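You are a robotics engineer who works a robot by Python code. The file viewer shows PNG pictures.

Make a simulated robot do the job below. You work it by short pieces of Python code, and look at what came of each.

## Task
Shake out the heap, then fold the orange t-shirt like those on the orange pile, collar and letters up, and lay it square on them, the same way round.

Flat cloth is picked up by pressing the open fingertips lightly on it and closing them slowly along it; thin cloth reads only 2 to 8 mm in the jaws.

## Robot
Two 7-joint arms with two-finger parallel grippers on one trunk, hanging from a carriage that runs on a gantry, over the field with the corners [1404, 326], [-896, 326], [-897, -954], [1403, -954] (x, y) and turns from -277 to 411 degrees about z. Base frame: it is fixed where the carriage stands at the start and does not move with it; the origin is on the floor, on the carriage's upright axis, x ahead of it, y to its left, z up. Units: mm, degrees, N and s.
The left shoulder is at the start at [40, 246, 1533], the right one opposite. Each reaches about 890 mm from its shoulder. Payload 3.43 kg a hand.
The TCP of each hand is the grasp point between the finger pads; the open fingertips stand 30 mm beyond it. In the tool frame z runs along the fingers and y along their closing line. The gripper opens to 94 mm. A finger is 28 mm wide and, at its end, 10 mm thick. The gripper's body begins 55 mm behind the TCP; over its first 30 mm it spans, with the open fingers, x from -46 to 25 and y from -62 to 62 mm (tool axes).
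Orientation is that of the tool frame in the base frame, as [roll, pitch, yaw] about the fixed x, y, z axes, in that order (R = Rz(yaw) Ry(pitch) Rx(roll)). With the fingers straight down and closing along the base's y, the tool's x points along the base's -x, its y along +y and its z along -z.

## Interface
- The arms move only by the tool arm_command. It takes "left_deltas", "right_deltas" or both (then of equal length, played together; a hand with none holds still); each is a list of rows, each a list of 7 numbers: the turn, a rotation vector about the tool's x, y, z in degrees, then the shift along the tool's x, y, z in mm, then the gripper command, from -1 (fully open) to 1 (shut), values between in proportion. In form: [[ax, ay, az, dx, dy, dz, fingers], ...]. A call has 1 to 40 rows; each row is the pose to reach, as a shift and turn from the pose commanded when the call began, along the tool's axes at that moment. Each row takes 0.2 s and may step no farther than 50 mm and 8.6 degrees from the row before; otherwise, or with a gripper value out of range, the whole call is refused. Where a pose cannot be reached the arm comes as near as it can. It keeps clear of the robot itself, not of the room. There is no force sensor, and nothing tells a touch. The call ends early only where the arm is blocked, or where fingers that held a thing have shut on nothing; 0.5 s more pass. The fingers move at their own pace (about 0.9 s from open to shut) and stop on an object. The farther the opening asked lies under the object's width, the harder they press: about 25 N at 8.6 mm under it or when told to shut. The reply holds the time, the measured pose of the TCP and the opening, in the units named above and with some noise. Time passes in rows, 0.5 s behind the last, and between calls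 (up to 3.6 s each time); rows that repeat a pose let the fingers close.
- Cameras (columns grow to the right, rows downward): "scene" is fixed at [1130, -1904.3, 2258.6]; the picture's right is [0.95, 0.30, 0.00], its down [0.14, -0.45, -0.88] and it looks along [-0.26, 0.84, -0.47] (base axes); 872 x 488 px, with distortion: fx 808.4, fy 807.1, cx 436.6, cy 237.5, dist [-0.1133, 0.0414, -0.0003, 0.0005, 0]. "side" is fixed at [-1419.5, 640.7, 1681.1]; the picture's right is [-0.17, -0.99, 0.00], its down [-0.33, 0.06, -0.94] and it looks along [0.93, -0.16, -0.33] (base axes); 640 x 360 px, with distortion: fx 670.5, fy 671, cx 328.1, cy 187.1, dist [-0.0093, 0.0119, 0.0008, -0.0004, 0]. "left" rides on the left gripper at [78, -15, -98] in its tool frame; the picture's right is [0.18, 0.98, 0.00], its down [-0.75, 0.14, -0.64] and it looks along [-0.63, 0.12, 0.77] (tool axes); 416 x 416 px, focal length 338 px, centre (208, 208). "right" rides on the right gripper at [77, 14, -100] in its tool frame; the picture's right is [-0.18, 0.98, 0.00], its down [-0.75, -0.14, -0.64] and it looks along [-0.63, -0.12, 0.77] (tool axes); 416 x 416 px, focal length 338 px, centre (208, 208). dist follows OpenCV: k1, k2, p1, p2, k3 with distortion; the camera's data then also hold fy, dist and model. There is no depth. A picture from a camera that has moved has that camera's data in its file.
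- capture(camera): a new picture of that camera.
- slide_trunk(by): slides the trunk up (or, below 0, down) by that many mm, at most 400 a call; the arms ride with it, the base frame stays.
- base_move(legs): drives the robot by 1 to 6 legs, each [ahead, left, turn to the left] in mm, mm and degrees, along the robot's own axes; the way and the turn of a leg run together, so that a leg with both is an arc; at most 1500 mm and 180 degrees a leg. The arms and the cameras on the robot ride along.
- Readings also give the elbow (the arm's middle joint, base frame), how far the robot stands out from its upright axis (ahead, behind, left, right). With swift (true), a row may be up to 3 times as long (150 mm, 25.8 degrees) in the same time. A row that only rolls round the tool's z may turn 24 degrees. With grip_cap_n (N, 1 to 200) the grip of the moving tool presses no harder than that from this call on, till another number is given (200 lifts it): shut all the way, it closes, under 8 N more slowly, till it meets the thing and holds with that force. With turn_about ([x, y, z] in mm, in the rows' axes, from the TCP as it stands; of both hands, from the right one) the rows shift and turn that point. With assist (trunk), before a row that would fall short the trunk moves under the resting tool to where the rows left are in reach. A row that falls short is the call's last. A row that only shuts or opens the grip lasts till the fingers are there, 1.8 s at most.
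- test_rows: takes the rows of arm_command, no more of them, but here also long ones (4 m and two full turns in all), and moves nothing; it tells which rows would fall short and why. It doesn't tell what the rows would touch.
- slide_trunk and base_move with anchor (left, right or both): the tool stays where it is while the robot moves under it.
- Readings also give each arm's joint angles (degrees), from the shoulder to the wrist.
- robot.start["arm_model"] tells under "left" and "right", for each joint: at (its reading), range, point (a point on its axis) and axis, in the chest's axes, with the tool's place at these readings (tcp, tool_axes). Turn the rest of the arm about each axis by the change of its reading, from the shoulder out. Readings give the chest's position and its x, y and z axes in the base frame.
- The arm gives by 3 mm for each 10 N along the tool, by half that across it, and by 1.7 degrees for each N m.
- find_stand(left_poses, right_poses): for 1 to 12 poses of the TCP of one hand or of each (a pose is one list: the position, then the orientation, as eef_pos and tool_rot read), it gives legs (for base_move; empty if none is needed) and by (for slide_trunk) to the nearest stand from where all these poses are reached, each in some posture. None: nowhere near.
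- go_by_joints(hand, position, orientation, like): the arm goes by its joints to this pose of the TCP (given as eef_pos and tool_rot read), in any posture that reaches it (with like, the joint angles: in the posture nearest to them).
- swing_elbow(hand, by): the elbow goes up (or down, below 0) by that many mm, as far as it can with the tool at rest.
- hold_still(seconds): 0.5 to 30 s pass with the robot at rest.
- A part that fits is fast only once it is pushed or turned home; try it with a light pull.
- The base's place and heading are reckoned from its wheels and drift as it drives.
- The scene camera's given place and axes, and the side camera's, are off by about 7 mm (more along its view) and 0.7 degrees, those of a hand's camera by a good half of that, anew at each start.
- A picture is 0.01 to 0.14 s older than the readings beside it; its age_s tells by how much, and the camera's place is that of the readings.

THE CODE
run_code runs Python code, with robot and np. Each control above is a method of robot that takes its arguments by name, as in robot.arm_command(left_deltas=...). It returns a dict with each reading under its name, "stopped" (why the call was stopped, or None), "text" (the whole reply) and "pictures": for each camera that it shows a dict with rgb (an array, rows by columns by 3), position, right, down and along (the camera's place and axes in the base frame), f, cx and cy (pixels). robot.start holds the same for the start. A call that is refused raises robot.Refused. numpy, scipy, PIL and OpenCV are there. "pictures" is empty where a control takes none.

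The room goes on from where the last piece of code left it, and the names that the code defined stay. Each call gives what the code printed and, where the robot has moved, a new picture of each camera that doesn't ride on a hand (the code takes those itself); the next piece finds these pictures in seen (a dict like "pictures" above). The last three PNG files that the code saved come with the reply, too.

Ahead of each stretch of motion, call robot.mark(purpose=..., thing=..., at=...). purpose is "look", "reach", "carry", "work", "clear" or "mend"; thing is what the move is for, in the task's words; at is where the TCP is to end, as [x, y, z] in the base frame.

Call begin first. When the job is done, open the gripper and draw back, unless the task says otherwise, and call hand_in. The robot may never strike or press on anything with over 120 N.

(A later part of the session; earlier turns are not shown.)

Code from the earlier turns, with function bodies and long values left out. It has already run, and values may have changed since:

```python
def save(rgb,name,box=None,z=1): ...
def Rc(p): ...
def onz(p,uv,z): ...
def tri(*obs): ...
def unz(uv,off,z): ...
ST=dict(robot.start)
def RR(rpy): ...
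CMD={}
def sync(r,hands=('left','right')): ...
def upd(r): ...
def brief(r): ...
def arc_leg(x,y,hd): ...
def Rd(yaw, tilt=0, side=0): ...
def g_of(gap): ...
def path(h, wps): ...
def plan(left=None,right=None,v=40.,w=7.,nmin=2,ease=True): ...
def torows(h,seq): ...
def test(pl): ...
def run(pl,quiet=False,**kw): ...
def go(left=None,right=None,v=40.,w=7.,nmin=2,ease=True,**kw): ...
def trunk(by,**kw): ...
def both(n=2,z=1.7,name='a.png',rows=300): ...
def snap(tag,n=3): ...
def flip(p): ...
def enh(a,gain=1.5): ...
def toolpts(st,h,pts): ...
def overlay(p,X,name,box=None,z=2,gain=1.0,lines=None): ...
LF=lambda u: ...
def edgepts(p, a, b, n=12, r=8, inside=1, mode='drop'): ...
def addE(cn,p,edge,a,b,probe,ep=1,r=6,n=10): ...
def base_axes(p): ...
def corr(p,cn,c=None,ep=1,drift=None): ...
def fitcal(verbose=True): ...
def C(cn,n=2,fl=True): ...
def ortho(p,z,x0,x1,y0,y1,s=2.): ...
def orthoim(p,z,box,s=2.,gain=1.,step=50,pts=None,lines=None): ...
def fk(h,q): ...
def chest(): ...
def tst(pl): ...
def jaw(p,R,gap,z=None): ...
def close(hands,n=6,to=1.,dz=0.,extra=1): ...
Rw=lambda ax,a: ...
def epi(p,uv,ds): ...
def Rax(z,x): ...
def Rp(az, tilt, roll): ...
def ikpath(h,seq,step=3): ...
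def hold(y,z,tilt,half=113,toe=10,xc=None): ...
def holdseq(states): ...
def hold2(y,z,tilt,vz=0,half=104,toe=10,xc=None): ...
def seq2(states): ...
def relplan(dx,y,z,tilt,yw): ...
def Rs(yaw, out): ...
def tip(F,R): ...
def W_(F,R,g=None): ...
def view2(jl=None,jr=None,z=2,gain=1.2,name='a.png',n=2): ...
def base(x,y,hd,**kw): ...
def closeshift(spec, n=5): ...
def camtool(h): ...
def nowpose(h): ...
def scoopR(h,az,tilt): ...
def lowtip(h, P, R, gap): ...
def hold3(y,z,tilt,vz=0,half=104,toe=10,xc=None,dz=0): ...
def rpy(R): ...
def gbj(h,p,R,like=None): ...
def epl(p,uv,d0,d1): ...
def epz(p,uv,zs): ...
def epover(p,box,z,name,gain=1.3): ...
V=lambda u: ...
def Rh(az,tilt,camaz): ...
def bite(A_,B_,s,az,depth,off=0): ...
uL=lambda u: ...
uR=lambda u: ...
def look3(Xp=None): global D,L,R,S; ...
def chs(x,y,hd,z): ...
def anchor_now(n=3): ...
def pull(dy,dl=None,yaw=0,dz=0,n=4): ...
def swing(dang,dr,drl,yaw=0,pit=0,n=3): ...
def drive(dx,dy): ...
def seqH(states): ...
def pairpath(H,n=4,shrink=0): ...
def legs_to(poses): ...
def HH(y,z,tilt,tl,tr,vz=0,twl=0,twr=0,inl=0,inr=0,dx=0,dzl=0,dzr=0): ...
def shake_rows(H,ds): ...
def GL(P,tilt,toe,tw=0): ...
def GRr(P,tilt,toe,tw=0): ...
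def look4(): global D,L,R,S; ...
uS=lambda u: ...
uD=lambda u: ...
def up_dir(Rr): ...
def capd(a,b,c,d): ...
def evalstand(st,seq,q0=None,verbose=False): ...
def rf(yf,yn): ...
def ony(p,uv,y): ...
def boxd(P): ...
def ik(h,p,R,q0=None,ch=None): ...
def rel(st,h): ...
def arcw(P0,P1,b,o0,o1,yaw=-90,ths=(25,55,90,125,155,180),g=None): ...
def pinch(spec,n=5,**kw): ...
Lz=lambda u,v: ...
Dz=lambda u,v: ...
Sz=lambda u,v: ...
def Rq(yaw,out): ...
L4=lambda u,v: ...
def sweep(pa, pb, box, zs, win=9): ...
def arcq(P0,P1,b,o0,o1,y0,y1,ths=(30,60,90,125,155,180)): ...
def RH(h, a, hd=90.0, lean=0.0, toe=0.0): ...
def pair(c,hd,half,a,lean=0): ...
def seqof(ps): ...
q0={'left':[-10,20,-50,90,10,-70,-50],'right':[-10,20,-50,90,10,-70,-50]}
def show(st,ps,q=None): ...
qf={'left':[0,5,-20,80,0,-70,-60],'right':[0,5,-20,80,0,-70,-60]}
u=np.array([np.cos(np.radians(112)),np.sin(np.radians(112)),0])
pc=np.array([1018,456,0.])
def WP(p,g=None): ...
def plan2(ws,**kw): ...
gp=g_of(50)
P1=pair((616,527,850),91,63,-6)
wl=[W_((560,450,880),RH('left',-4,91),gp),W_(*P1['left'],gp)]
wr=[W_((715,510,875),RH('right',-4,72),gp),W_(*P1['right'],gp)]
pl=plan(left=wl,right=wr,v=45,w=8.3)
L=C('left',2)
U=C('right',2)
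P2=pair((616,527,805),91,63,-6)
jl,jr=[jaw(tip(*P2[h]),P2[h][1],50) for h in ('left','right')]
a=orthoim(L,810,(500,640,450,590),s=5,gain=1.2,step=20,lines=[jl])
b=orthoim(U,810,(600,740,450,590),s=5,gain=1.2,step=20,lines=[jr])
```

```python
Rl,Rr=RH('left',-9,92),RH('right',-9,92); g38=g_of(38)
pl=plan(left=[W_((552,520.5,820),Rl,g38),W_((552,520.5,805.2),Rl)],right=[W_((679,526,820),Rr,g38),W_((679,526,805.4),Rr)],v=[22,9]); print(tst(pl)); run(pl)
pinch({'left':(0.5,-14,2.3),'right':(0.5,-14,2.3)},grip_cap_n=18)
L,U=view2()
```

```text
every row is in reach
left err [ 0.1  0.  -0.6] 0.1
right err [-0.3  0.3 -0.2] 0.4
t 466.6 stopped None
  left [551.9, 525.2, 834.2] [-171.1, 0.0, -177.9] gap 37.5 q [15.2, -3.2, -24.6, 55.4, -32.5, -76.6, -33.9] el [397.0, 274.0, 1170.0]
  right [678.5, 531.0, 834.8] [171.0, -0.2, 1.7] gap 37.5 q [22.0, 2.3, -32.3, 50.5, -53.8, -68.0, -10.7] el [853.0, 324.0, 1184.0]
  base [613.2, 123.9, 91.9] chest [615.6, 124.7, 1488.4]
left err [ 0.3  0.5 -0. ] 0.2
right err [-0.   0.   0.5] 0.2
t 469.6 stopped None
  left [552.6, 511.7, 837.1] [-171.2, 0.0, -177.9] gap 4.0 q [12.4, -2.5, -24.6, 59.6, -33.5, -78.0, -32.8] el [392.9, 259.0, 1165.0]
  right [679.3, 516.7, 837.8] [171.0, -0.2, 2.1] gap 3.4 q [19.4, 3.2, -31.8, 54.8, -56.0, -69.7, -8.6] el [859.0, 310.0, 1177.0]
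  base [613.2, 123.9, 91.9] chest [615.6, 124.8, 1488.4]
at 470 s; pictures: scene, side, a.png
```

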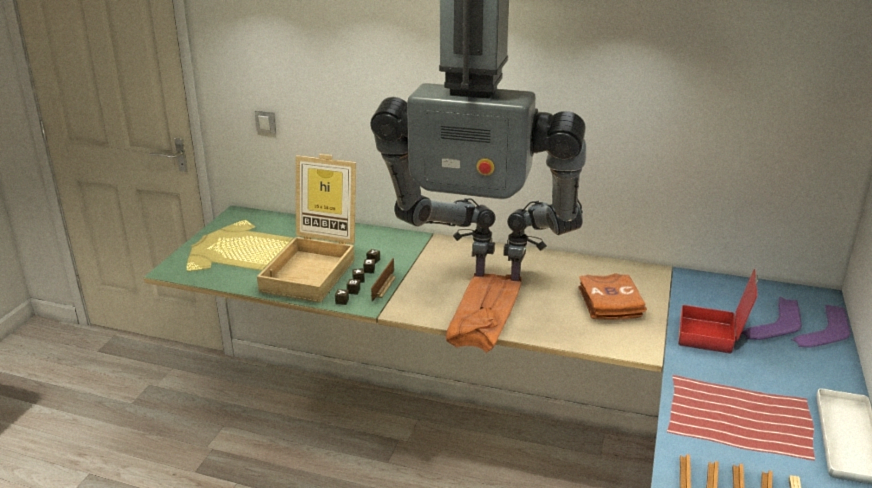

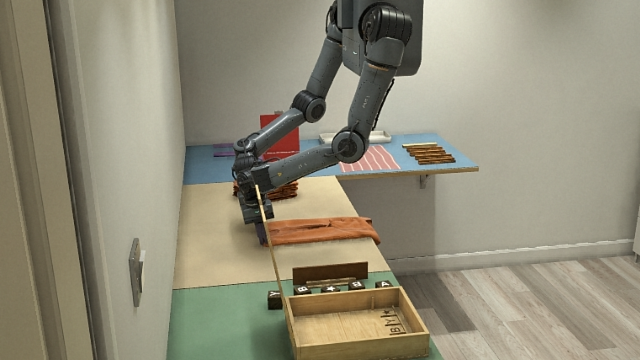

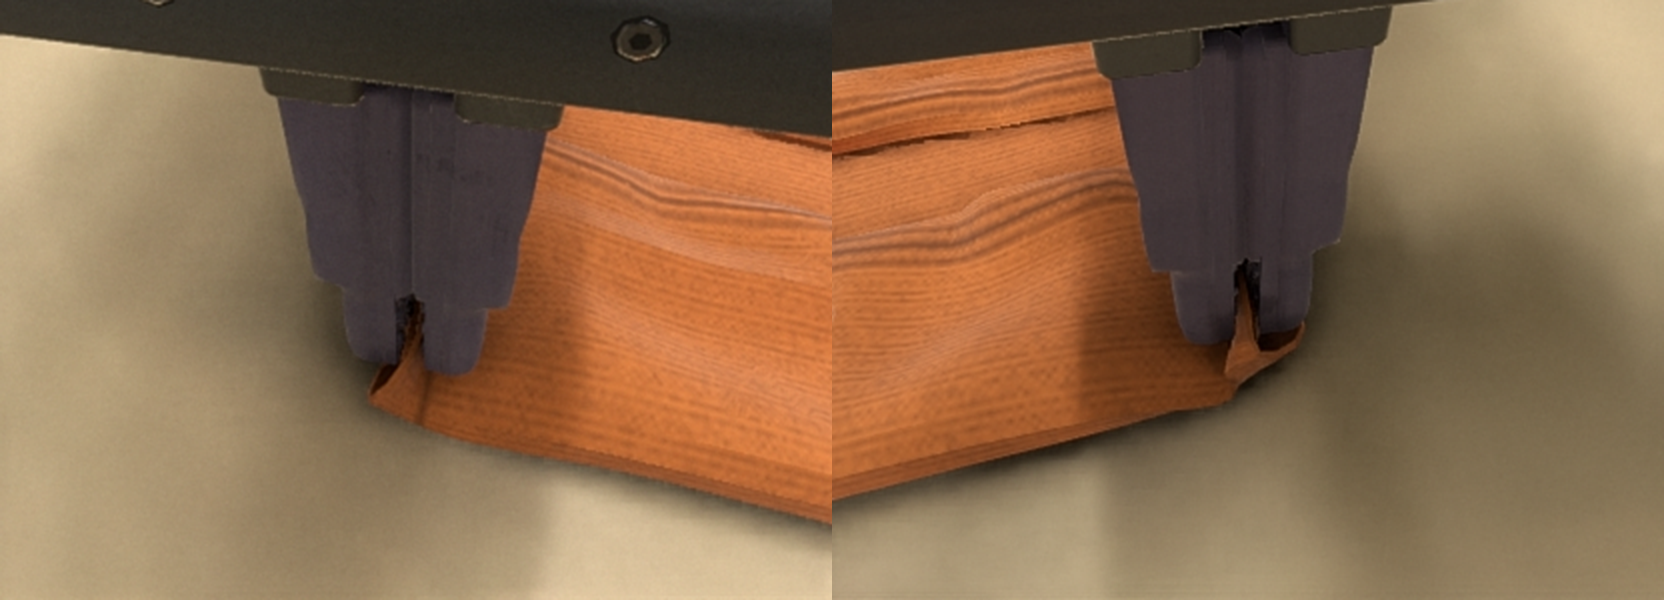

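```python
robot.mark(purpose='work',thing='orange t-shirt: fold the hem over onto the collar end',at=[560,120,850])
def hemW(y,z,a,dx=0.,dy=5.5,g=None):
    return {'left':W_((552.5+dx,y,z),RH('left',a,92),g),'right':W_((679.5+dx,y+dy,z),RH('right',a,92),g)}
pl=plan2([hemW(503,835,-4),hemW(492,870,4,0.5)],v=22); print(tst(pl)); run(pl)
L,U=view2(); S=C('scene',3);D=C('side',3)
overlay(S,None,'c.png',(430,240,540,360),9,1.2);overlay(D,None,'b.png',(230,180,390,260),9,1.3)
```

```text
every row is in reach
left err [0.5 0.2 0.4] 0.2
right err [0.6 0.2 0.3] 0.2
t 470.9 stopped None
  left [553.6, 490.1, 900.3] [176.1, -0.2, -177.9] gap 3.4 q [2.6, 6.5, -33.0, 87.1, -31.7, -81.3, -25.0] el [346.0, 199.0, 1151.0]
  right [680.7, 495.6, 900.2] [-176.2, 0.0, 2.0] gap 3.4 q [8.6, 11.2, -34.3, 84.7, -57.9, -75.9, 0.8] el [907.0, 249.0, 1160.0]
  base [613.2, 123.9, 91.9] chest [615.7, 124.8, 1488.4]
at 471 s; pictures: scene, side, a.png, c.png, b.png
```

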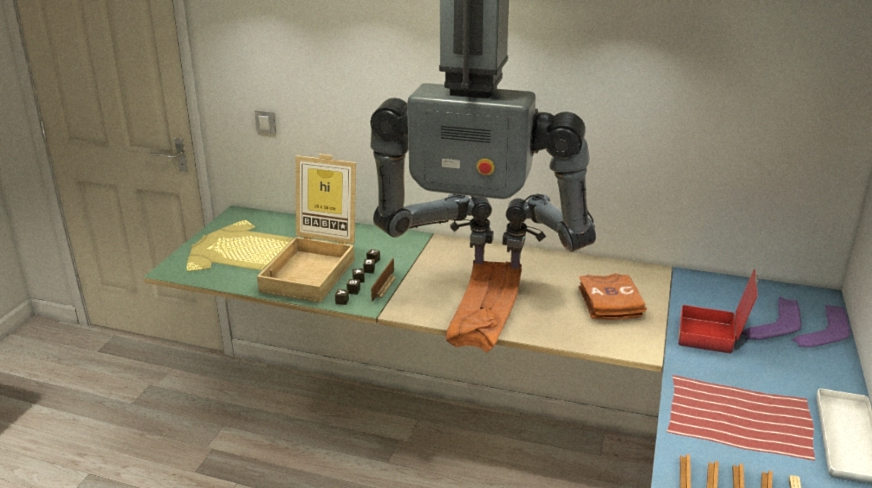

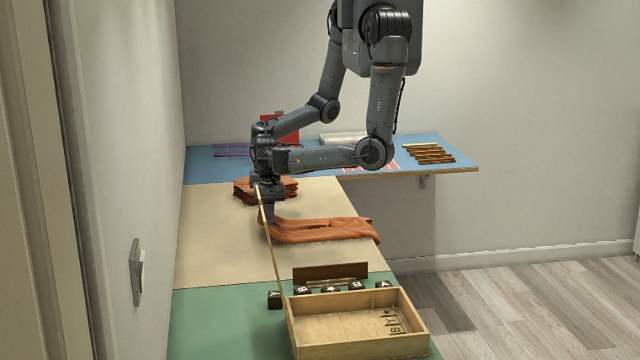

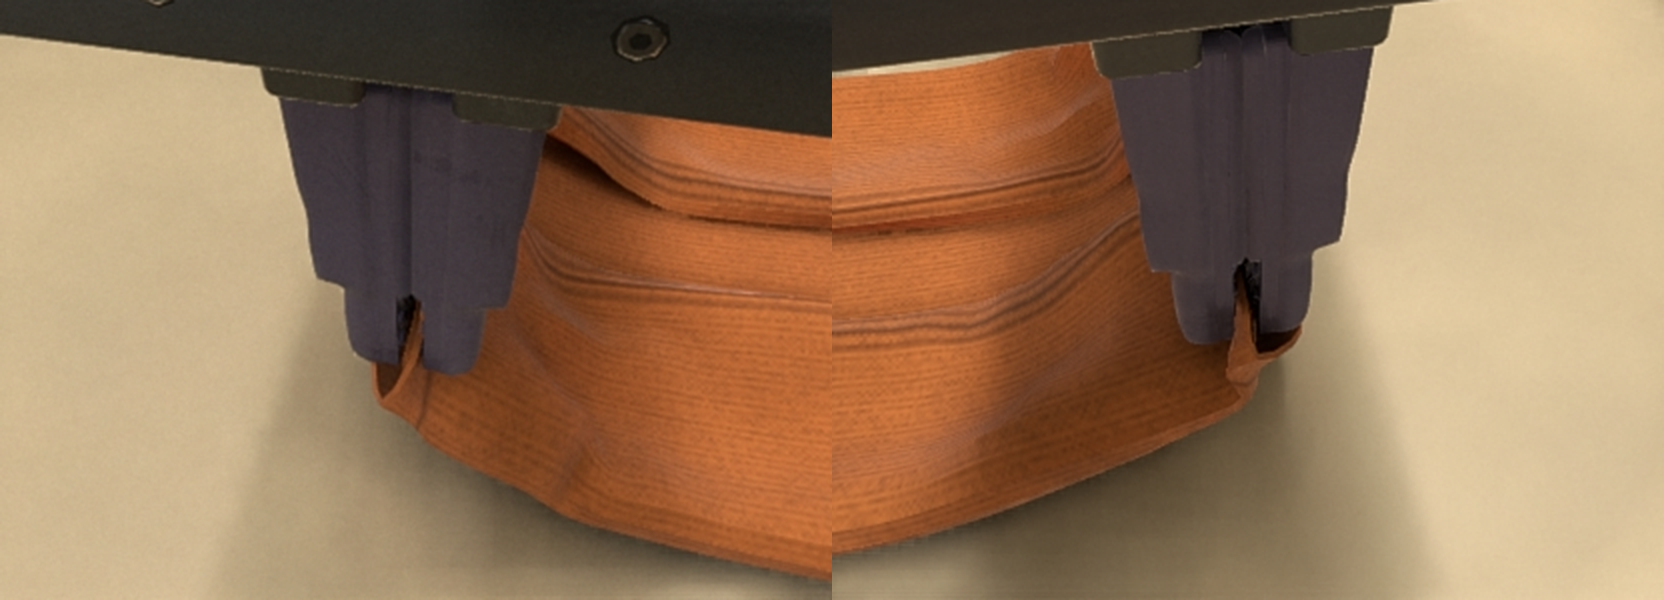

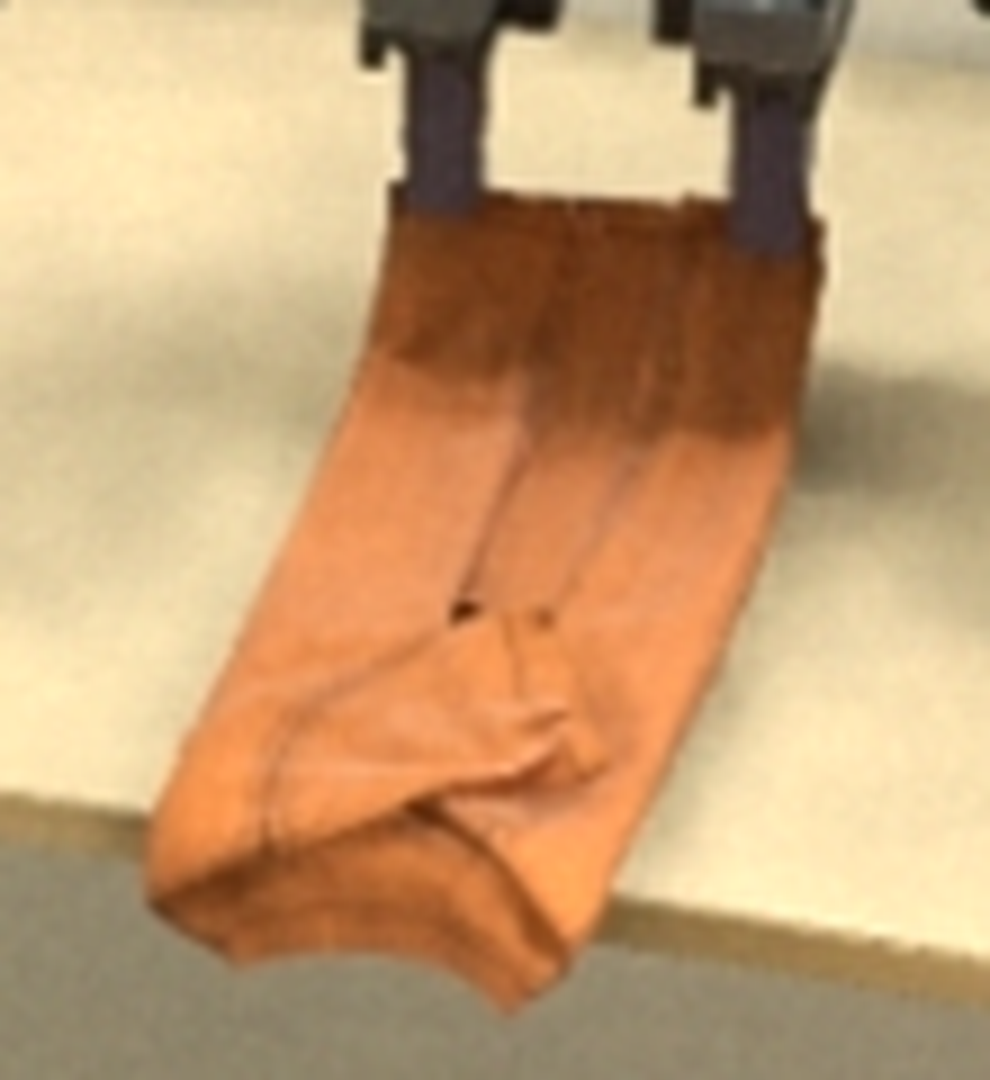

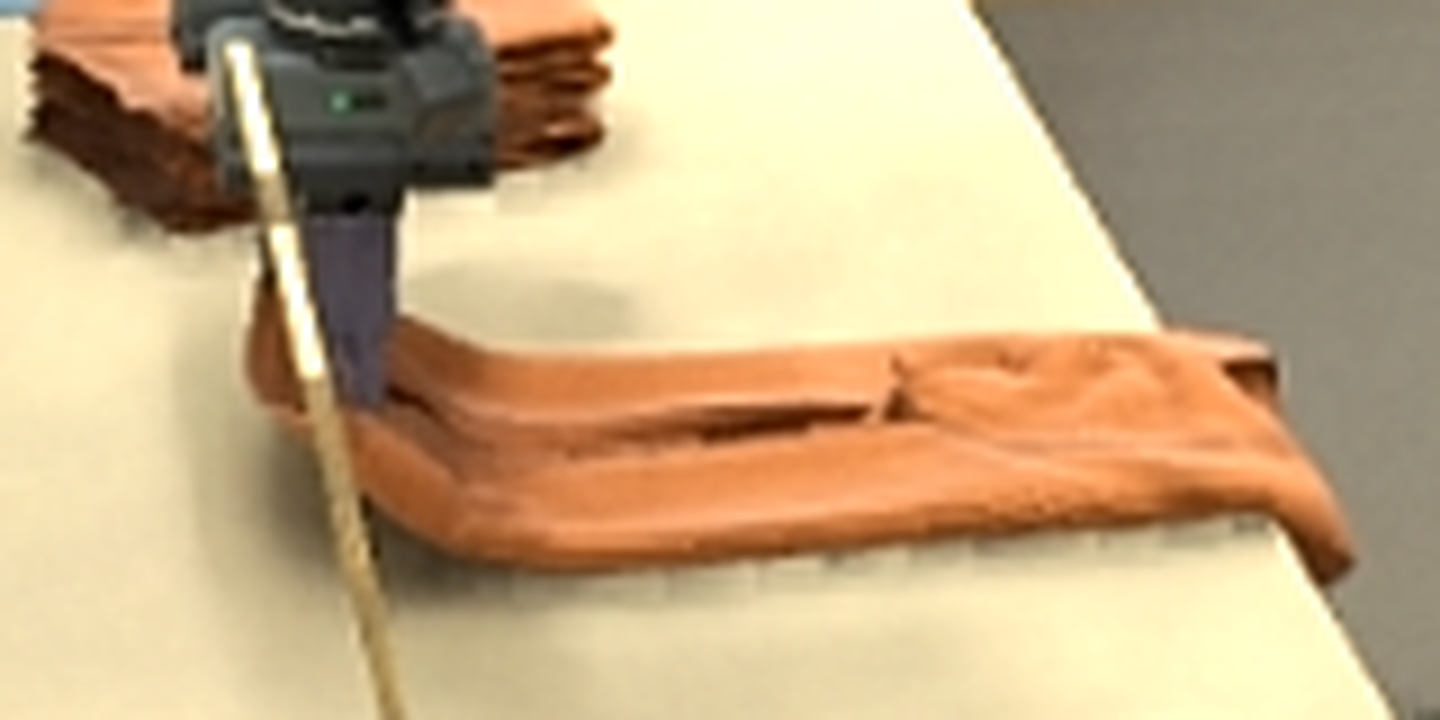

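```python
pl=plan2([hemW(478,898,11,0.5),hemW(450,918,18,1)],v=25); print(tst(pl)); run(pl)
x0,y0,h0=ST['robot x, y, heading']
base(x0+3.5,y0-262,h0)
L,U=view2(); S=C('scene',3);D=C('side',3)
overlay(S,None,'c.png',(430,240,540,360),9,1.2);overlay(D,None,'b.png',(260,170,420,260),9,1.3)
for h in ('left','right'): print(toolpts(ST,h,[0,0,30]).round(1))
```

```text
every row is in reach
left err [-0. -0. -0.] 0.3
right err [-0.  -0.4 -0.4] 0.4
t 472.3 stopped None
  left [553.8, 440.7, 946.5] [162.2, -0.2, -177.9] gap 3.4 q [7.2, 25.6, -60.0, 107.1, -16.3, -79.5, -10.5] el [245.0, 209.0, 1176.0]
  right [680.8, 445.8, 946.1] [-162.3, 0.0, 1.8] gap 3.4 q [10.6, 28.8, -58.9, 107.6, -36.8, -76.4, 8.7] el [998.0, 249.0, 1187.0]
  base [613.2, 123.9, 91.9] chest [615.6, 124.6, 1488.4]
t 474.5 stopped None
  left [556.7, 180.8, 945.6] [162.2, -0.2, -178.0] gap 3.4 q [7.3, 25.6, -60.2, 106.9, -16.2, -79.4, -10.5] el [247.0, -49.0, 1176.0]
  right [683.2, 186.1, 945.8] [-162.4, 0.0, 1.8] gap 3.4 q [10.6, 28.8, -58.8, 107.5, -36.9, -76.4, 8.6] el [1000.0, -11.0, 1187.0]
  base [618.3, -138.3, 91.5] chest [617.7, -135.0, 1488.4]
[556.3 190.  917. ]
[682.9 195.2 917.2]
at 475 s; pictures: scene, side, a.png, c.png, b.png
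```

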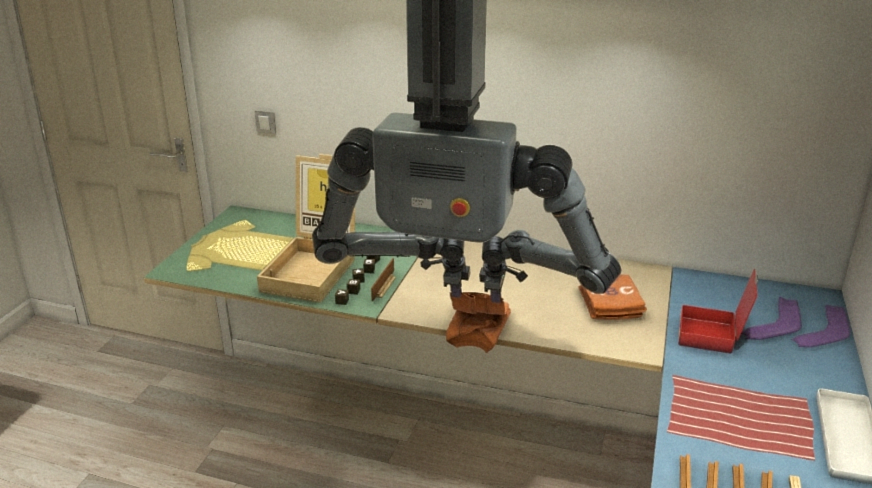

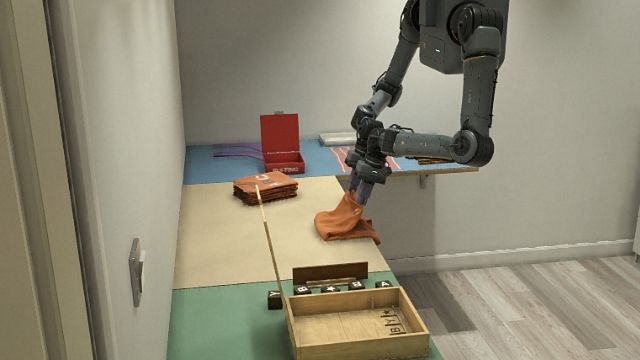

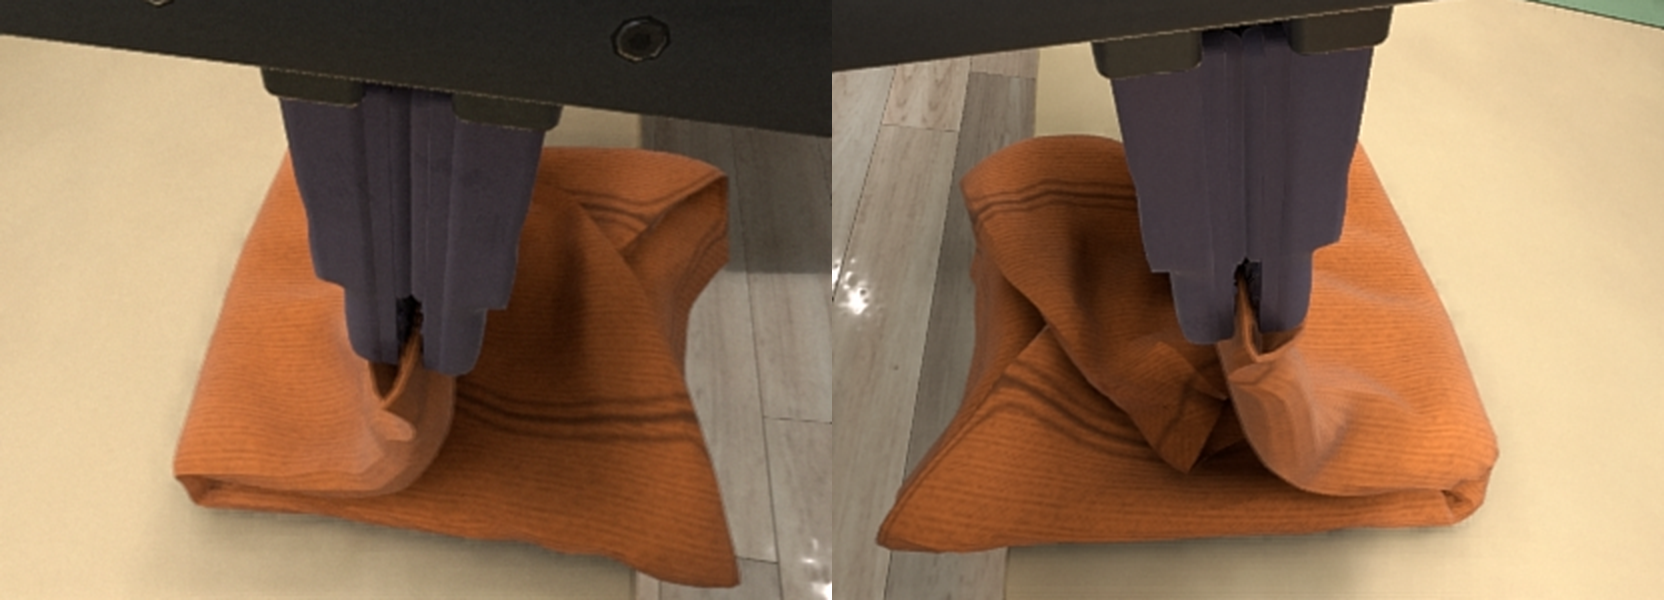

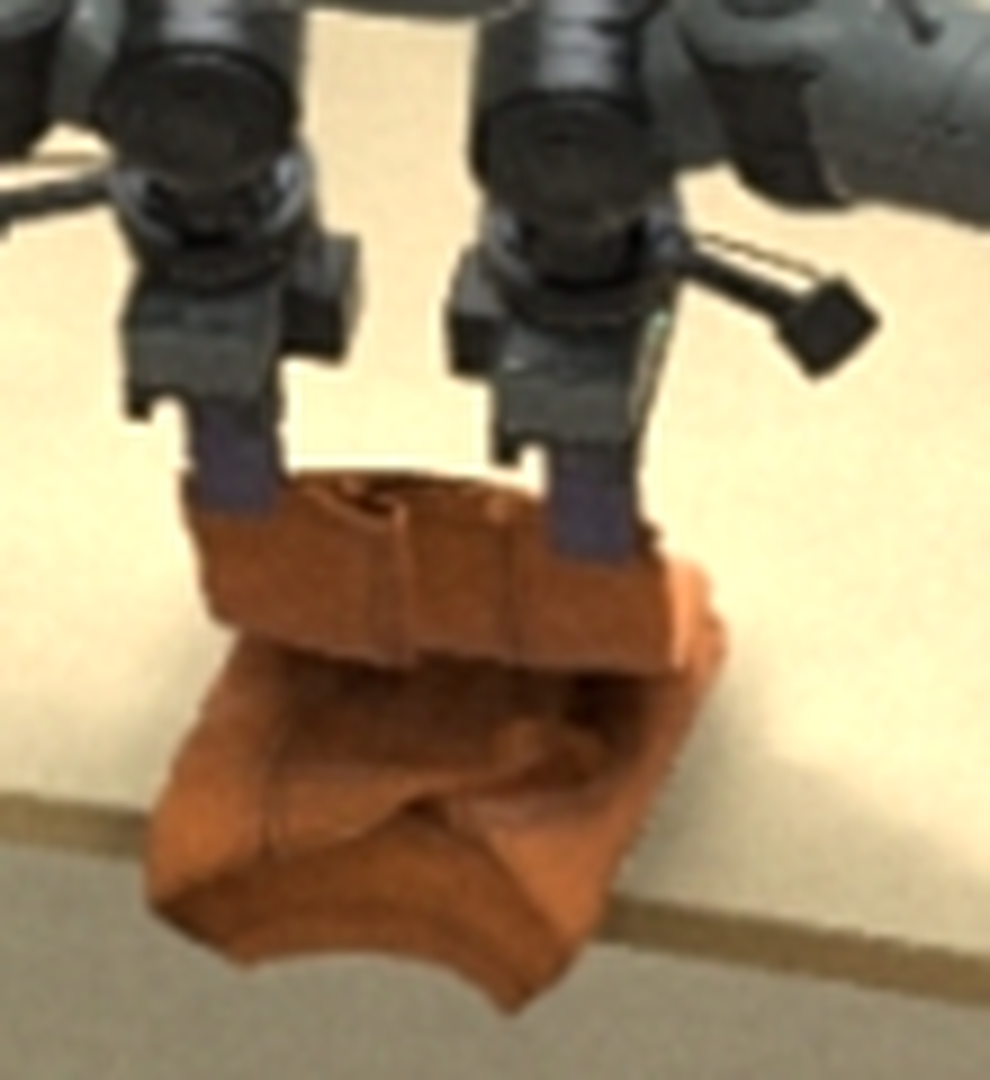

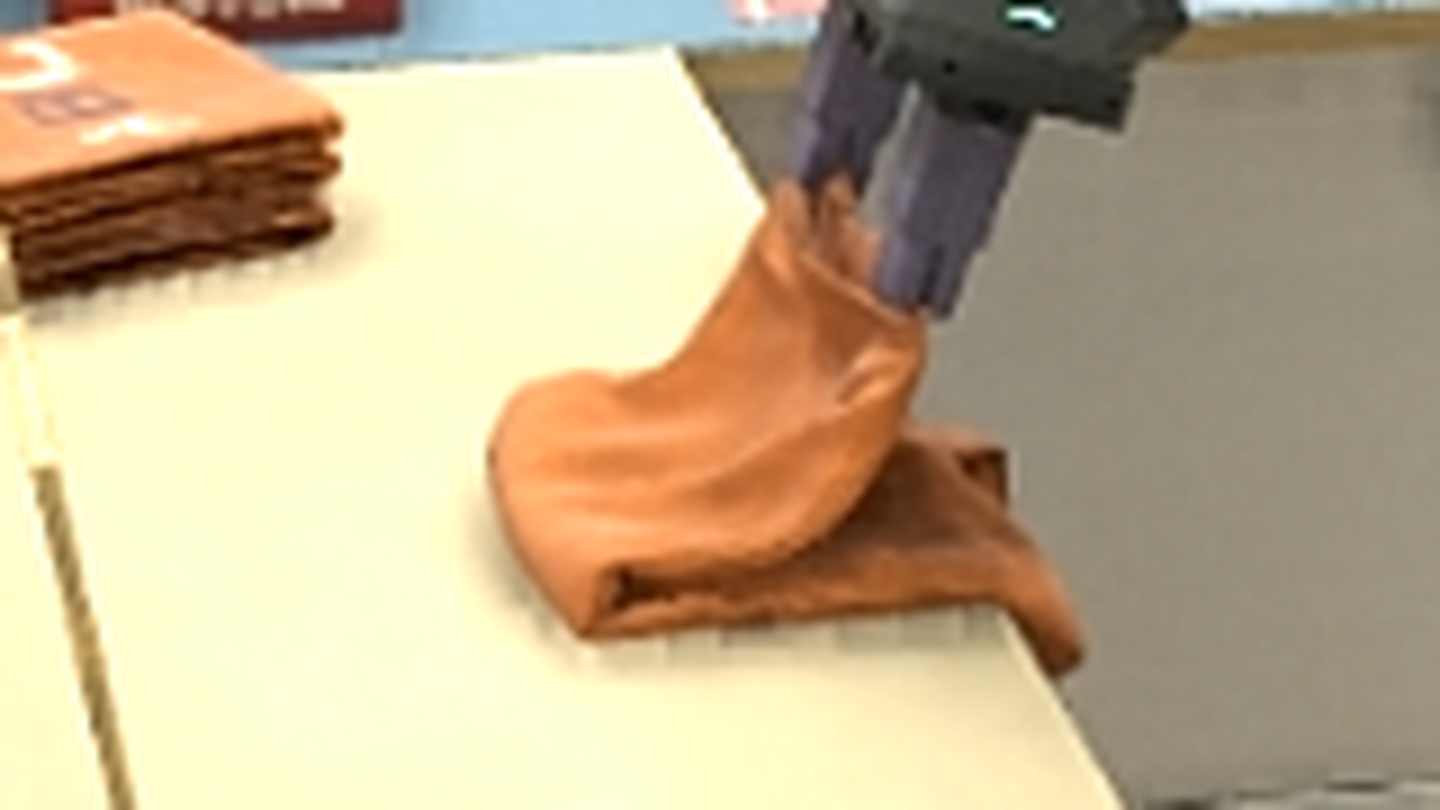

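```python
A2=lambda u,v:unz((u,v),(0,116),2); B2=lambda u,v:unz((u-832,v),(0,116),2); Dz=lambda u,v:unz((u,v),(260,170),9); Sz=lambda u,v:unz((u,v),(430,240),9)
print('fold L top',tri((L,A2(176,473)),(D,Dz(600,575))))
print('fold L bottom',tri((L,A2(198,505)),(D,Dz(585,635))))
print('fold R',tri((U,B2(1498,458)),(S,Sz(725,630))), tri((U,B2(1498,458)),(D,Dz(490,445))))
print('sh L',tri((L,A2(738,583)),(D,Dz(1083,655)),(S,Sz(150,895))), tri((L,A2(738,583)),(U,B2(961,183))))
print('sh R',tri((U,B2(878,542)),(D,Dz(1004,455)),(S,Sz(568,965))), tri((U,B2(878,542)),(L,A2(725,176))))
print('edge', onz(L,A2(634,600),800),onz(L,A2(640,130),800),onz(U,B2(1005,590),800),onz(U,B2(1038,60),800))
a=orthoim(L,815,(490,730,80,380),s=3,gain=1.3,step=20); b=orthoim(U,815,(500,740,80,380),s=3,gain=1.3,step=20); save(np.hstack([np.array(a),np.array(b)]),'b.png')
```

```text
fold L top (array([537.6, 306.3, 829.2]), [0.8, 0.8])
fold L bottom (array([534.3, 311.2, 806.4]), [0.9, 0.9])
fold R (array([693.6, 343.9, 794.8]), [8.5, 8.5]) (array([692.6, 323.3, 820. ]), [2.1, 2.1])
sh L (array([541.9, 126.1, 782.5]), [0.7, 2.2, 2.5]) (array([542.8, 124.8, 779.2]), [0.4, 0.4])
sh R (array([697.5, 117.3, 794.9]), [1.1, 1.7, 2.1]) (array([698. , 118.6, 794.8]), [0.3, 0.3])
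edge [529.22240065 154.65219921 800.        ] [724.24834134 153.7747311  800.        ] [715.12155559 154.59150416 800.        ] [472.25248553 153.91029417 800.        ]
at 475 s; pictures: b.png
```

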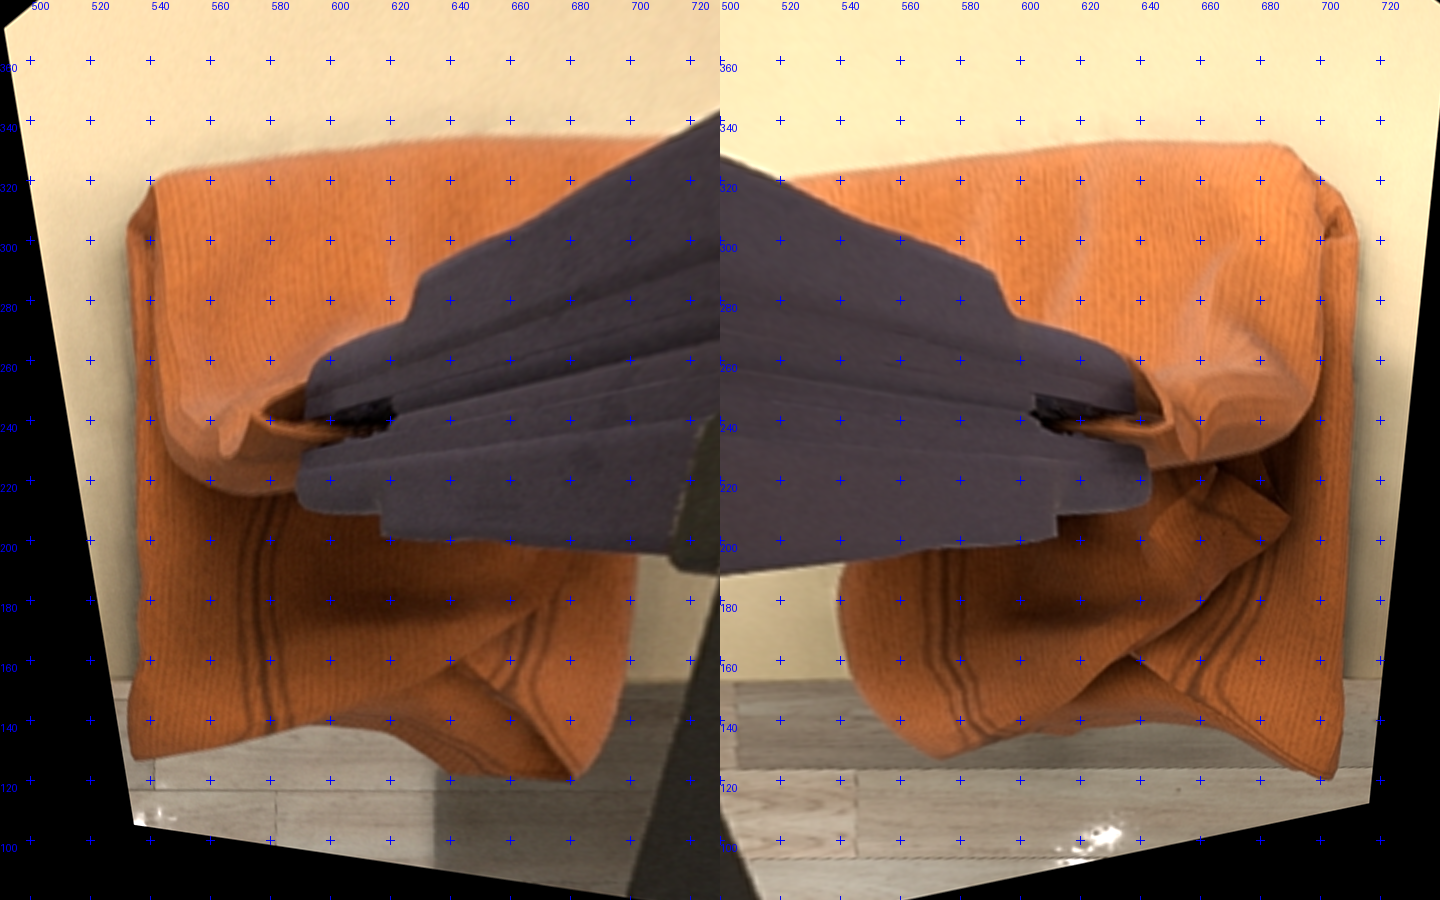

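```python
for aend in (55,45):
    ws=[hemW(162,885,18+(aend-18)*.4,3.5,3),hemW(143,848,18+(aend-18)*.8,3.5,1.5),hemW(137,823,aend,3.5,1)]
    pl=plan2(ws,v=24,w=6); t=tst(pl); print(aend,len(pl['left']),t)
    if 'every row' in t: break
run(pl)
L,U=view2(); S=C('scene',3);D=C('side',3)
overlay(S,None,'c.png',(430,270,540,360),9,1.2);overlay(D,None,'b.png',(290,190,420,260),10,1.3)
```

```text
55 8 every row is in reach
left err [-0.1 -0.2  0.1] 0.3
right err [-0.3  0.7  0.2] 0.4
t 477.6 stopped None
  left [556.8, 112.2, 840.3] [125.2, 0.1, -177.8] gap 3.4 q [26.1, 3.7, -145.1, 64.5, 81.5, -71.4, -20.8] el [363.0, 24.0, 1172.0]
  right [683.6, 114.1, 840.4] [-125.3, 0.0, 2.2] gap 3.7 q [27.1, 5.8, -147.1, 66.7, 83.3, -70.4, -21.2] el [876.0, 43.0, 1175.0]
  base [618.3, -138.8, 91.5] chest [617.6, -135.3, 1488.3]
at 478 s; pictures: scene, side, a.png, c.png, b.png
```

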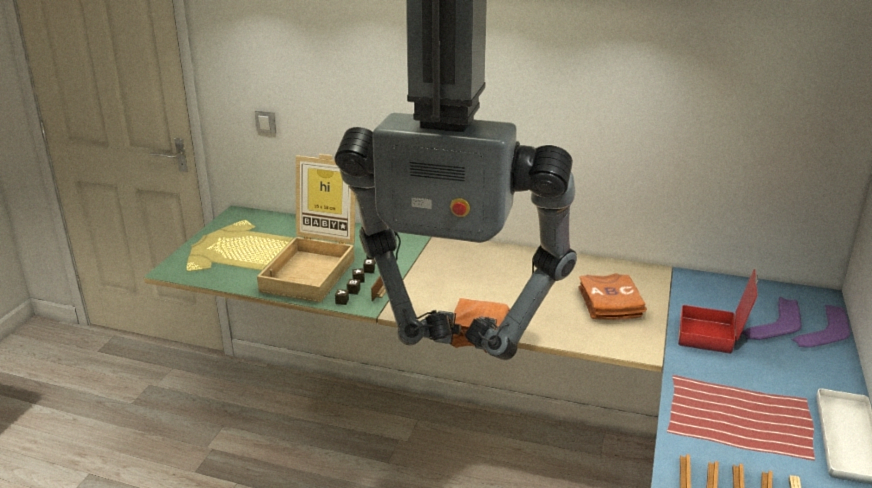

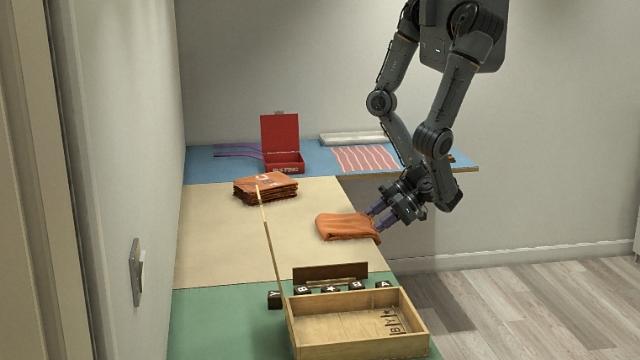

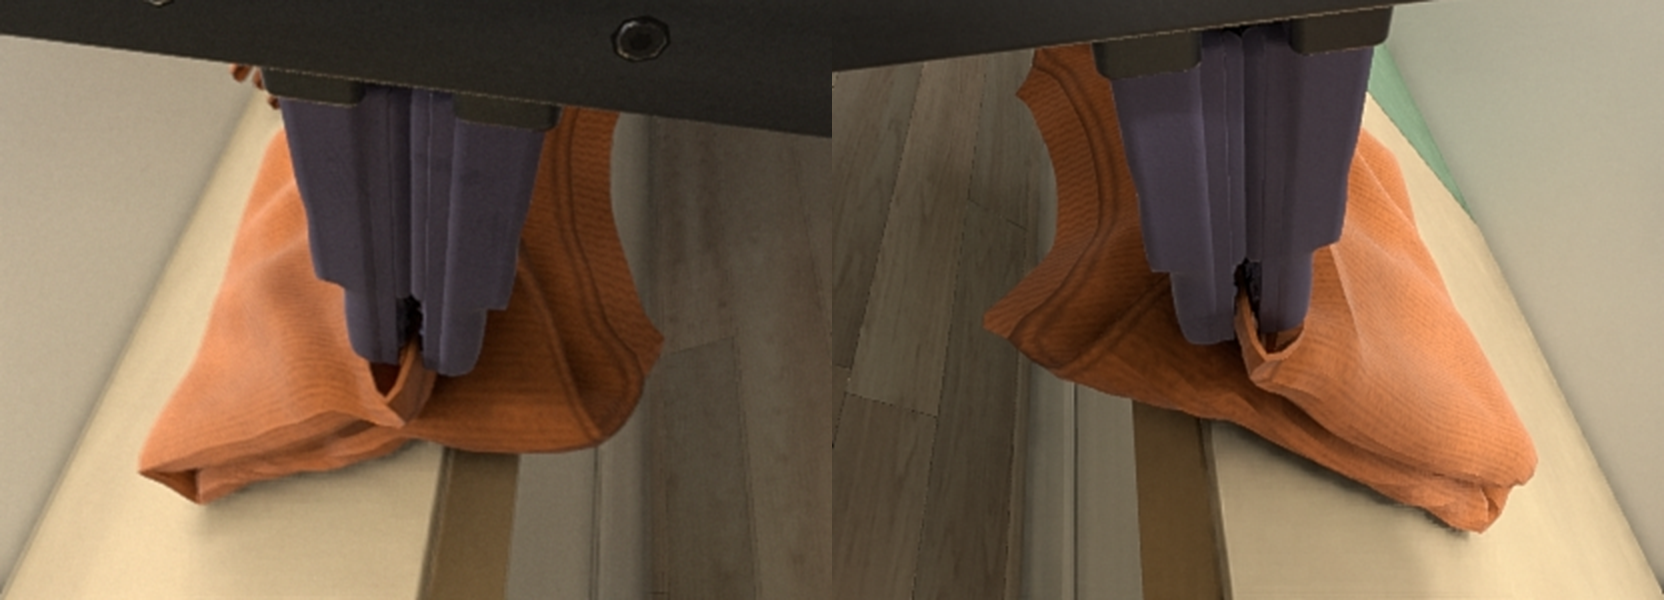

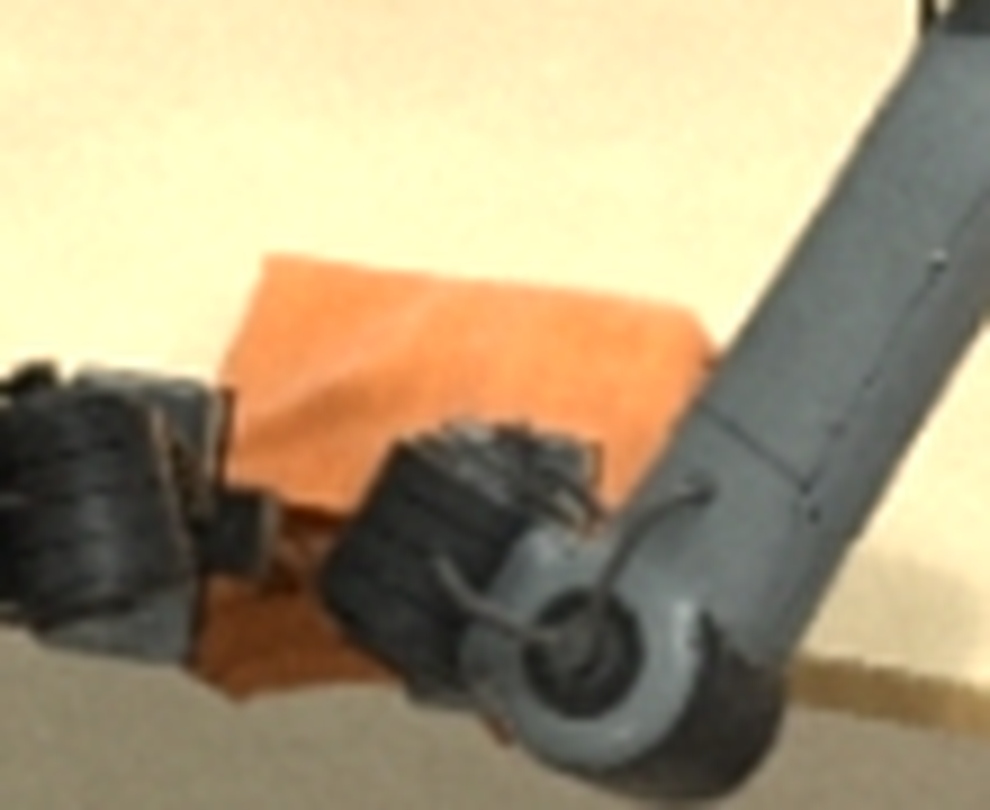

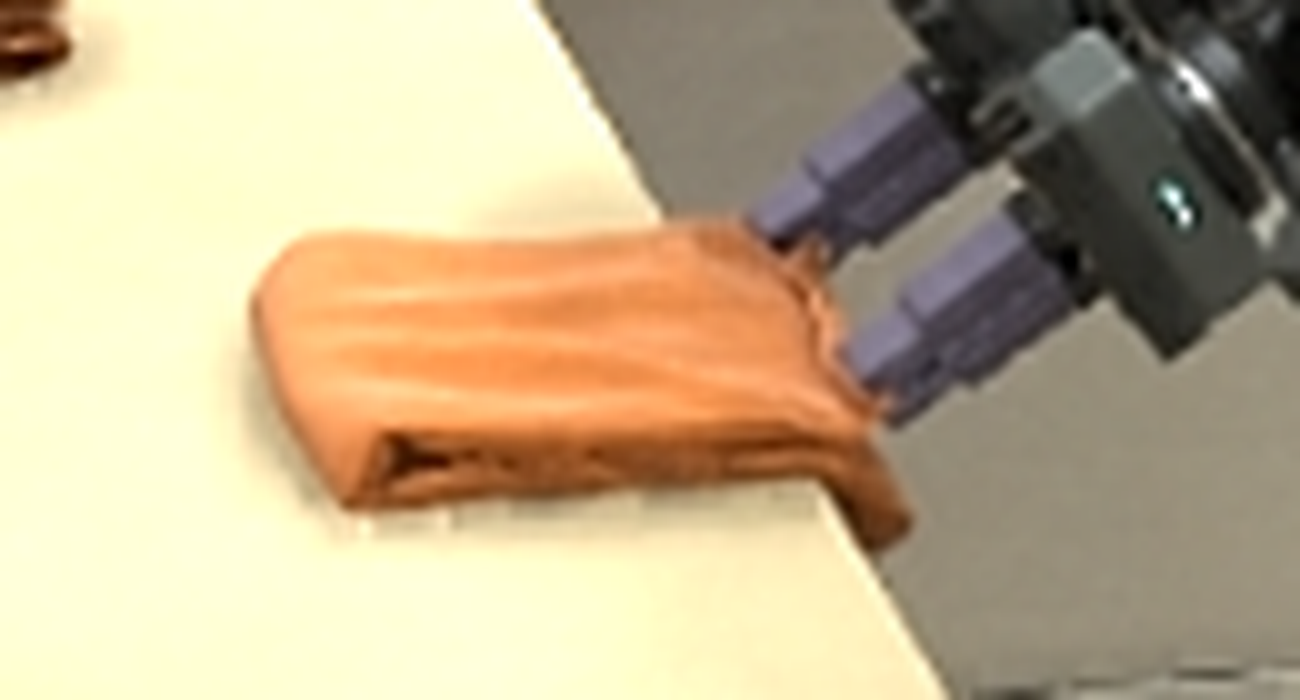

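```python
Dz=lambda u,v:unz((u,v),(290,190),10); Sz=lambda u,v:unz((u,v),(430,270),9)
print('fold L top',tri((L,A2(139,470)),(D,Dz(378,437)),(S,Sz(265,257))))
print('fold L bottom',tri((L,A2(200,503)),(D,Dz(347,507))))
print('fold R top',tri((U,B2(1537,465)),(S,Sz(690,310))), tri((U,B2(1537,465)),(D,Dz(268,268))))
print('fold R bot',onz(U,B2(1480,532),804))
print('hem L corner',tri((L,A2(404,426)),(D,Dz(868,425))))
print('neck L',tri((L,A2(663,340)),(U,B2(1018,92))),'neck R',tri((U,B2(985,323)),(S,Sz(503,745))))
print('sh L',tri((L,A2(603,443)),(D,Dz(910,525))))
for nm,p,uv in [('edgeL',L,A2(420,590)),('edgeL',L,A2(445,450)),('edgeR',U,B2(1228,590)),('edgeR',U,B2(1212,425))]: print(nm,onz(p,uv,800).round(1))
```

```text
fold L top (array([536.1, 302.2, 831.4]), [2.1, 1.7, 0.7])
fold L bottom (array([535.9, 312.3, 804.8]), [1.1, 1.1])
fold R top (array([695.5, 306.1, 835.4]), [0.8, 0.8]) (array([692.8, 314.2, 831.1]), [3.2, 3.2])
fold R bot [708.92901647 315.46290258 804.        ]
hem L corner (array([532.4, 139.7, 821.2]), [1.1, 1.1])
neck L (array([575.2, 127.1, 757.2]), [0.2, 0.2]) neck R (array([673.9, 118.5, 765.1]), [0.9, 0.9])
sh L (array([539.7, 123.3, 782. ]), [0.1, 0.1])
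edgeL [507.8 154.3 800. ]
edgeL [536.1 154.  800. ]
edgeR [737.5 152.8 800. ]
edgeR [704.2 154.9 800. ]
at 478 s; pictures: none, as the robot has not moved
```

```python
qb={'left':[-22,14,-61,100,63,12,-85],'right':[-22,14,-61,100,63,12,-85]}
for st in [(618,-138,91.5,1250),(618,-138,91.5,1350),(618,-250,91.5,1300),(618,-250,91.5,1380)]:
    show(st,[pair((620,95,800),91,64,80),pair((620,149,800),91,64,85),pair((620,165,880),91,64,55),pair((620,190,960),91,64,30)],qb)
```

```text
stand (618, -138, 91.5, 1250)
   left [556.  94. 800.] [-32.  17. -67. 105.  68.  17. -87.] 0.0 [ 305. -274.  963.]
   left [556. 148. 800.] [-26.  15. -64. 101.  66.  17. -85.] 0.0 [ 314. -242.  944.]
   left [556. 164. 880.] [ -32.    5.  -61.  134.   70.  -23. -126.] 0.1 [ 371. -270.  953.]
   left [556. 189. 960.] [ -32.  -22.  -57.  143.   83.  -32. -167.] 49.4 [ 526. -245.  982.]
   right [684.  96. 800.] [-33.  18. -66. 106.  69.  17. -86.] 0.0 [ 947. -260.  966.]
   right [684. 150. 800.] [-27.  17. -63. 102.  66.  17. -83.] 0.0 [ 938. -229.  948.]
   right [684. 166. 880.] [ -32.    8.  -59.  136.   70.  -23. -124.] 0.2 [ 887. -259.  955.]
   right [684. 191. 960.] [ -31.  -22.  -55.  143.   83.  -31. -167.] 50.8 [ 716. -238.  980.]
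stand (618, -138, 91.5, 1350)
   left [556.  94. 800.] [-27.   9. -63.  79.  69.  21. -70.] 0.0 [ 346. -248. 1043.]
   left [556. 148. 800.] [-21.   7. -62.  73.  69.  22. -66.] 0.0 [ 359. -211. 1027.]
   left [556. 164. 880.] [ -23.   15.  -63.  117.   67.  -24. -100.] 0.0 [ 314. -224. 1037.]
   left [556. 189. 960.] [ -28.  -22.  -45.  132.   83.  -43. -162.] 11.6 [ 521. -227. 1070.]
   right [684.  96. 800.] [-28.  11. -62.  80.  69.  22. -69.] 0.0 [ 903. -238. 1045.]
   right [684. 150. 800.] [-22.   9. -61.  75.  69.  22. -66.] 0.0 [ 891. -201. 1029.]
   right [684. 166. 880.] [-25.  17. -61. 119.  66. -23. -99.] 0.0 [ 938. -217. 1043.]
   right [684. 191. 960.] [ -29.  -22.  -42.  134.   83.  -44. -164.] 10.7 [ 720. -223. 1071.]
stand (618, -250, 91.5, 1300)
   left [556.  94. 800.] [-15.  14. -67.  91.  67.   4. -77.] 0.0 [ 318. -290.  972.]
   left [556. 148. 800.] [ -6.  12. -69.  82.  69.   4. -70.] 0.0 [ 328. -240.  963.]
   left [556. 164. 880.] [  -7.   11.  -59.  117.   69.  -41. -106.] 0.0 [ 334. -240.  963.]
   left [556. 189. 960.] [  19.   19.  -53.  125.   14. -103.  -49.] 0.1 [279. -92. 997.]
   right [684.  96. 800.] [-19.  15. -60.  94.  63.   7. -78.] 0.0 [ 926. -297.  979.]
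   right [684. 150. 800.] [ -9.  14. -65.  85.  66.   6. -71.] 0.0 [ 920. -240.  966.]
   right [684. 166. 880.] [  -7.   15.  -59.  119.   69.  -42. -104.] 0.0 [ 924. -226.  966.]
   right [684. 191. 960.] [  16.   21.  -49.  127.   14. -103.  -51.] 0.1 [962. -91. 995.]
stand (618, -250, 91.5, 1380)
   left [556.  94. 800.] [-10.   7. -68.  67.  69.   9. -61.] 0.0 [ 358. -265. 1043.]
   left [556. 148. 800.] [ -3.   3. -67.  55.  69.  12. -55.] 0.1 [ 384. -224. 1040.]
   left [556. 164. 880.] [ -0.  17. -68. 103.  64. -39. -83.] 0.0 [ 298. -207. 1048.]
   left [556. 189. 960.] [ 26.  22. -73. 114.  57. -93. -74.] 0.0 [ 266.  -71. 1091.]
   right [684.  96. 800.] [-11.  10. -67.  69.  69.   9. -61.] 0.0 [ 893. -255. 1045.]
   right [684. 150. 800.] [ -4.   6. -66.  58.  69.  12. -55.] 0.0 [ 868. -216. 1040.]
   right [684. 166. 880.] [ -0.  21. -68. 105.  64. -40. -81.] 0.0 [ 958. -190. 1054.]
   right [684. 191. 960.] [ 22.  25. -69. 117.  57. -92. -75.] 0.0 [ 977.  -69. 1089.]
at 478 s; pictures: none, as the robot has not moved
```

```python
pl=plan2([hemW(130,820,55,3.5,1)],v=8); print(tst(pl)); run(pl)
robot.mark(purpose='clear',thing='orange t-shirt: hem',at=[556,70,865])
g14=g_of(15); R=RH('left',55,92); ax=R.apply([0,0,-1]); dn=np.array([0,-np.cos(np.radians(55)),-np.sin(np.radians(55))])
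pl={h:[(CMD[h][0]+dn*s,CMD[h][1],g14) for s in (1.5,4)] for h in ('left','right')}; print(tst(pl)); run(pl,grip_cap_n=200)
pl=plan(**{h:[(CMD[h][0]+ax*22+[0,-3,0],None),(CMD[h][0]+ax*45+[0,-8,0],None)] for h in ('left','right')},v=[14,25]); print(tst(pl)); run(pl)
L,U=view2(); D=C('side',3);overlay(D,None,'b.png',(290,190,420,260),10,1.3)
```

```text
every row is in reach
left err [-0.2 -0.2 -0.2] 0.3
right err [ 0.  -0.3 -0. ] 0.1
t 478.6 stopped None
  left [556.7, 105.2, 837.0] [124.8, 0.0, -177.8] gap 3.4 q [23.4, 4.1, -142.5, 62.7, 82.6, -68.6, -23.2] el [362.0, 10.0, 1167.0]
  right [683.9, 106.1, 837.2] [-125.0, 0.0, 1.9] gap 3.7 q [21.0, 8.8, -136.9, 65.3, 83.6, -61.2, -28.0] el [891.0, 12.0, 1164.0]
  base [618.3, -138.8, 91.5] chest [617.6, -135.4, 1488.2]
every row is in reach
left err [-0.6 -0.2  0.4] 0.3
right err [ 0.1  0.3 -0.4] 0.1
t 479.6 stopped None
  left [556.3, 102.9, 834.3] [124.8, 0.0, -177.8] gap 15.5 q [21.1, 5.2, -138.8, 61.7, 82.0, -65.0, -25.0] el [358.0, -2.0, 1164.0]
  right [684.0, 104.4, 833.5] [-124.9, 0.0, 1.9] gap 14.6 q [18.7, 9.8, -132.9, 64.4, 82.2, -57.6, -28.9] el [895.0, 1.0, 1162.0]
  base [618.3, -138.8, 91.5] chest [617.7, -135.2, 1488.7]
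every row is in reach
left err [ 0.3  0.3 -0.2] 0.2
right err [0.2 0.1 0.1] 0.0
t 481.0 stopped None
  left [558.4, 58.6, 859.5] [125.2, 0.1, -177.9] gap 15.5 q [0.3, 13.4, -105.0, 71.8, 83.3, -34.4, -51.4] el [321.0, -110.0, 1152.0]
  right [685.3, 59.4, 859.8] [-125.0, 0.0, 2.0] gap 14.6 q [0.7, 16.6, -106.2, 74.1, 83.6, -33.6, -50.8] el [931.0, -91.0, 1155.0]
  base [618.3, -138.8, 91.5] chest [617.7, -135.2, 1488.1]
at 481 s; pictures: scene, side, a.png, b.png
```

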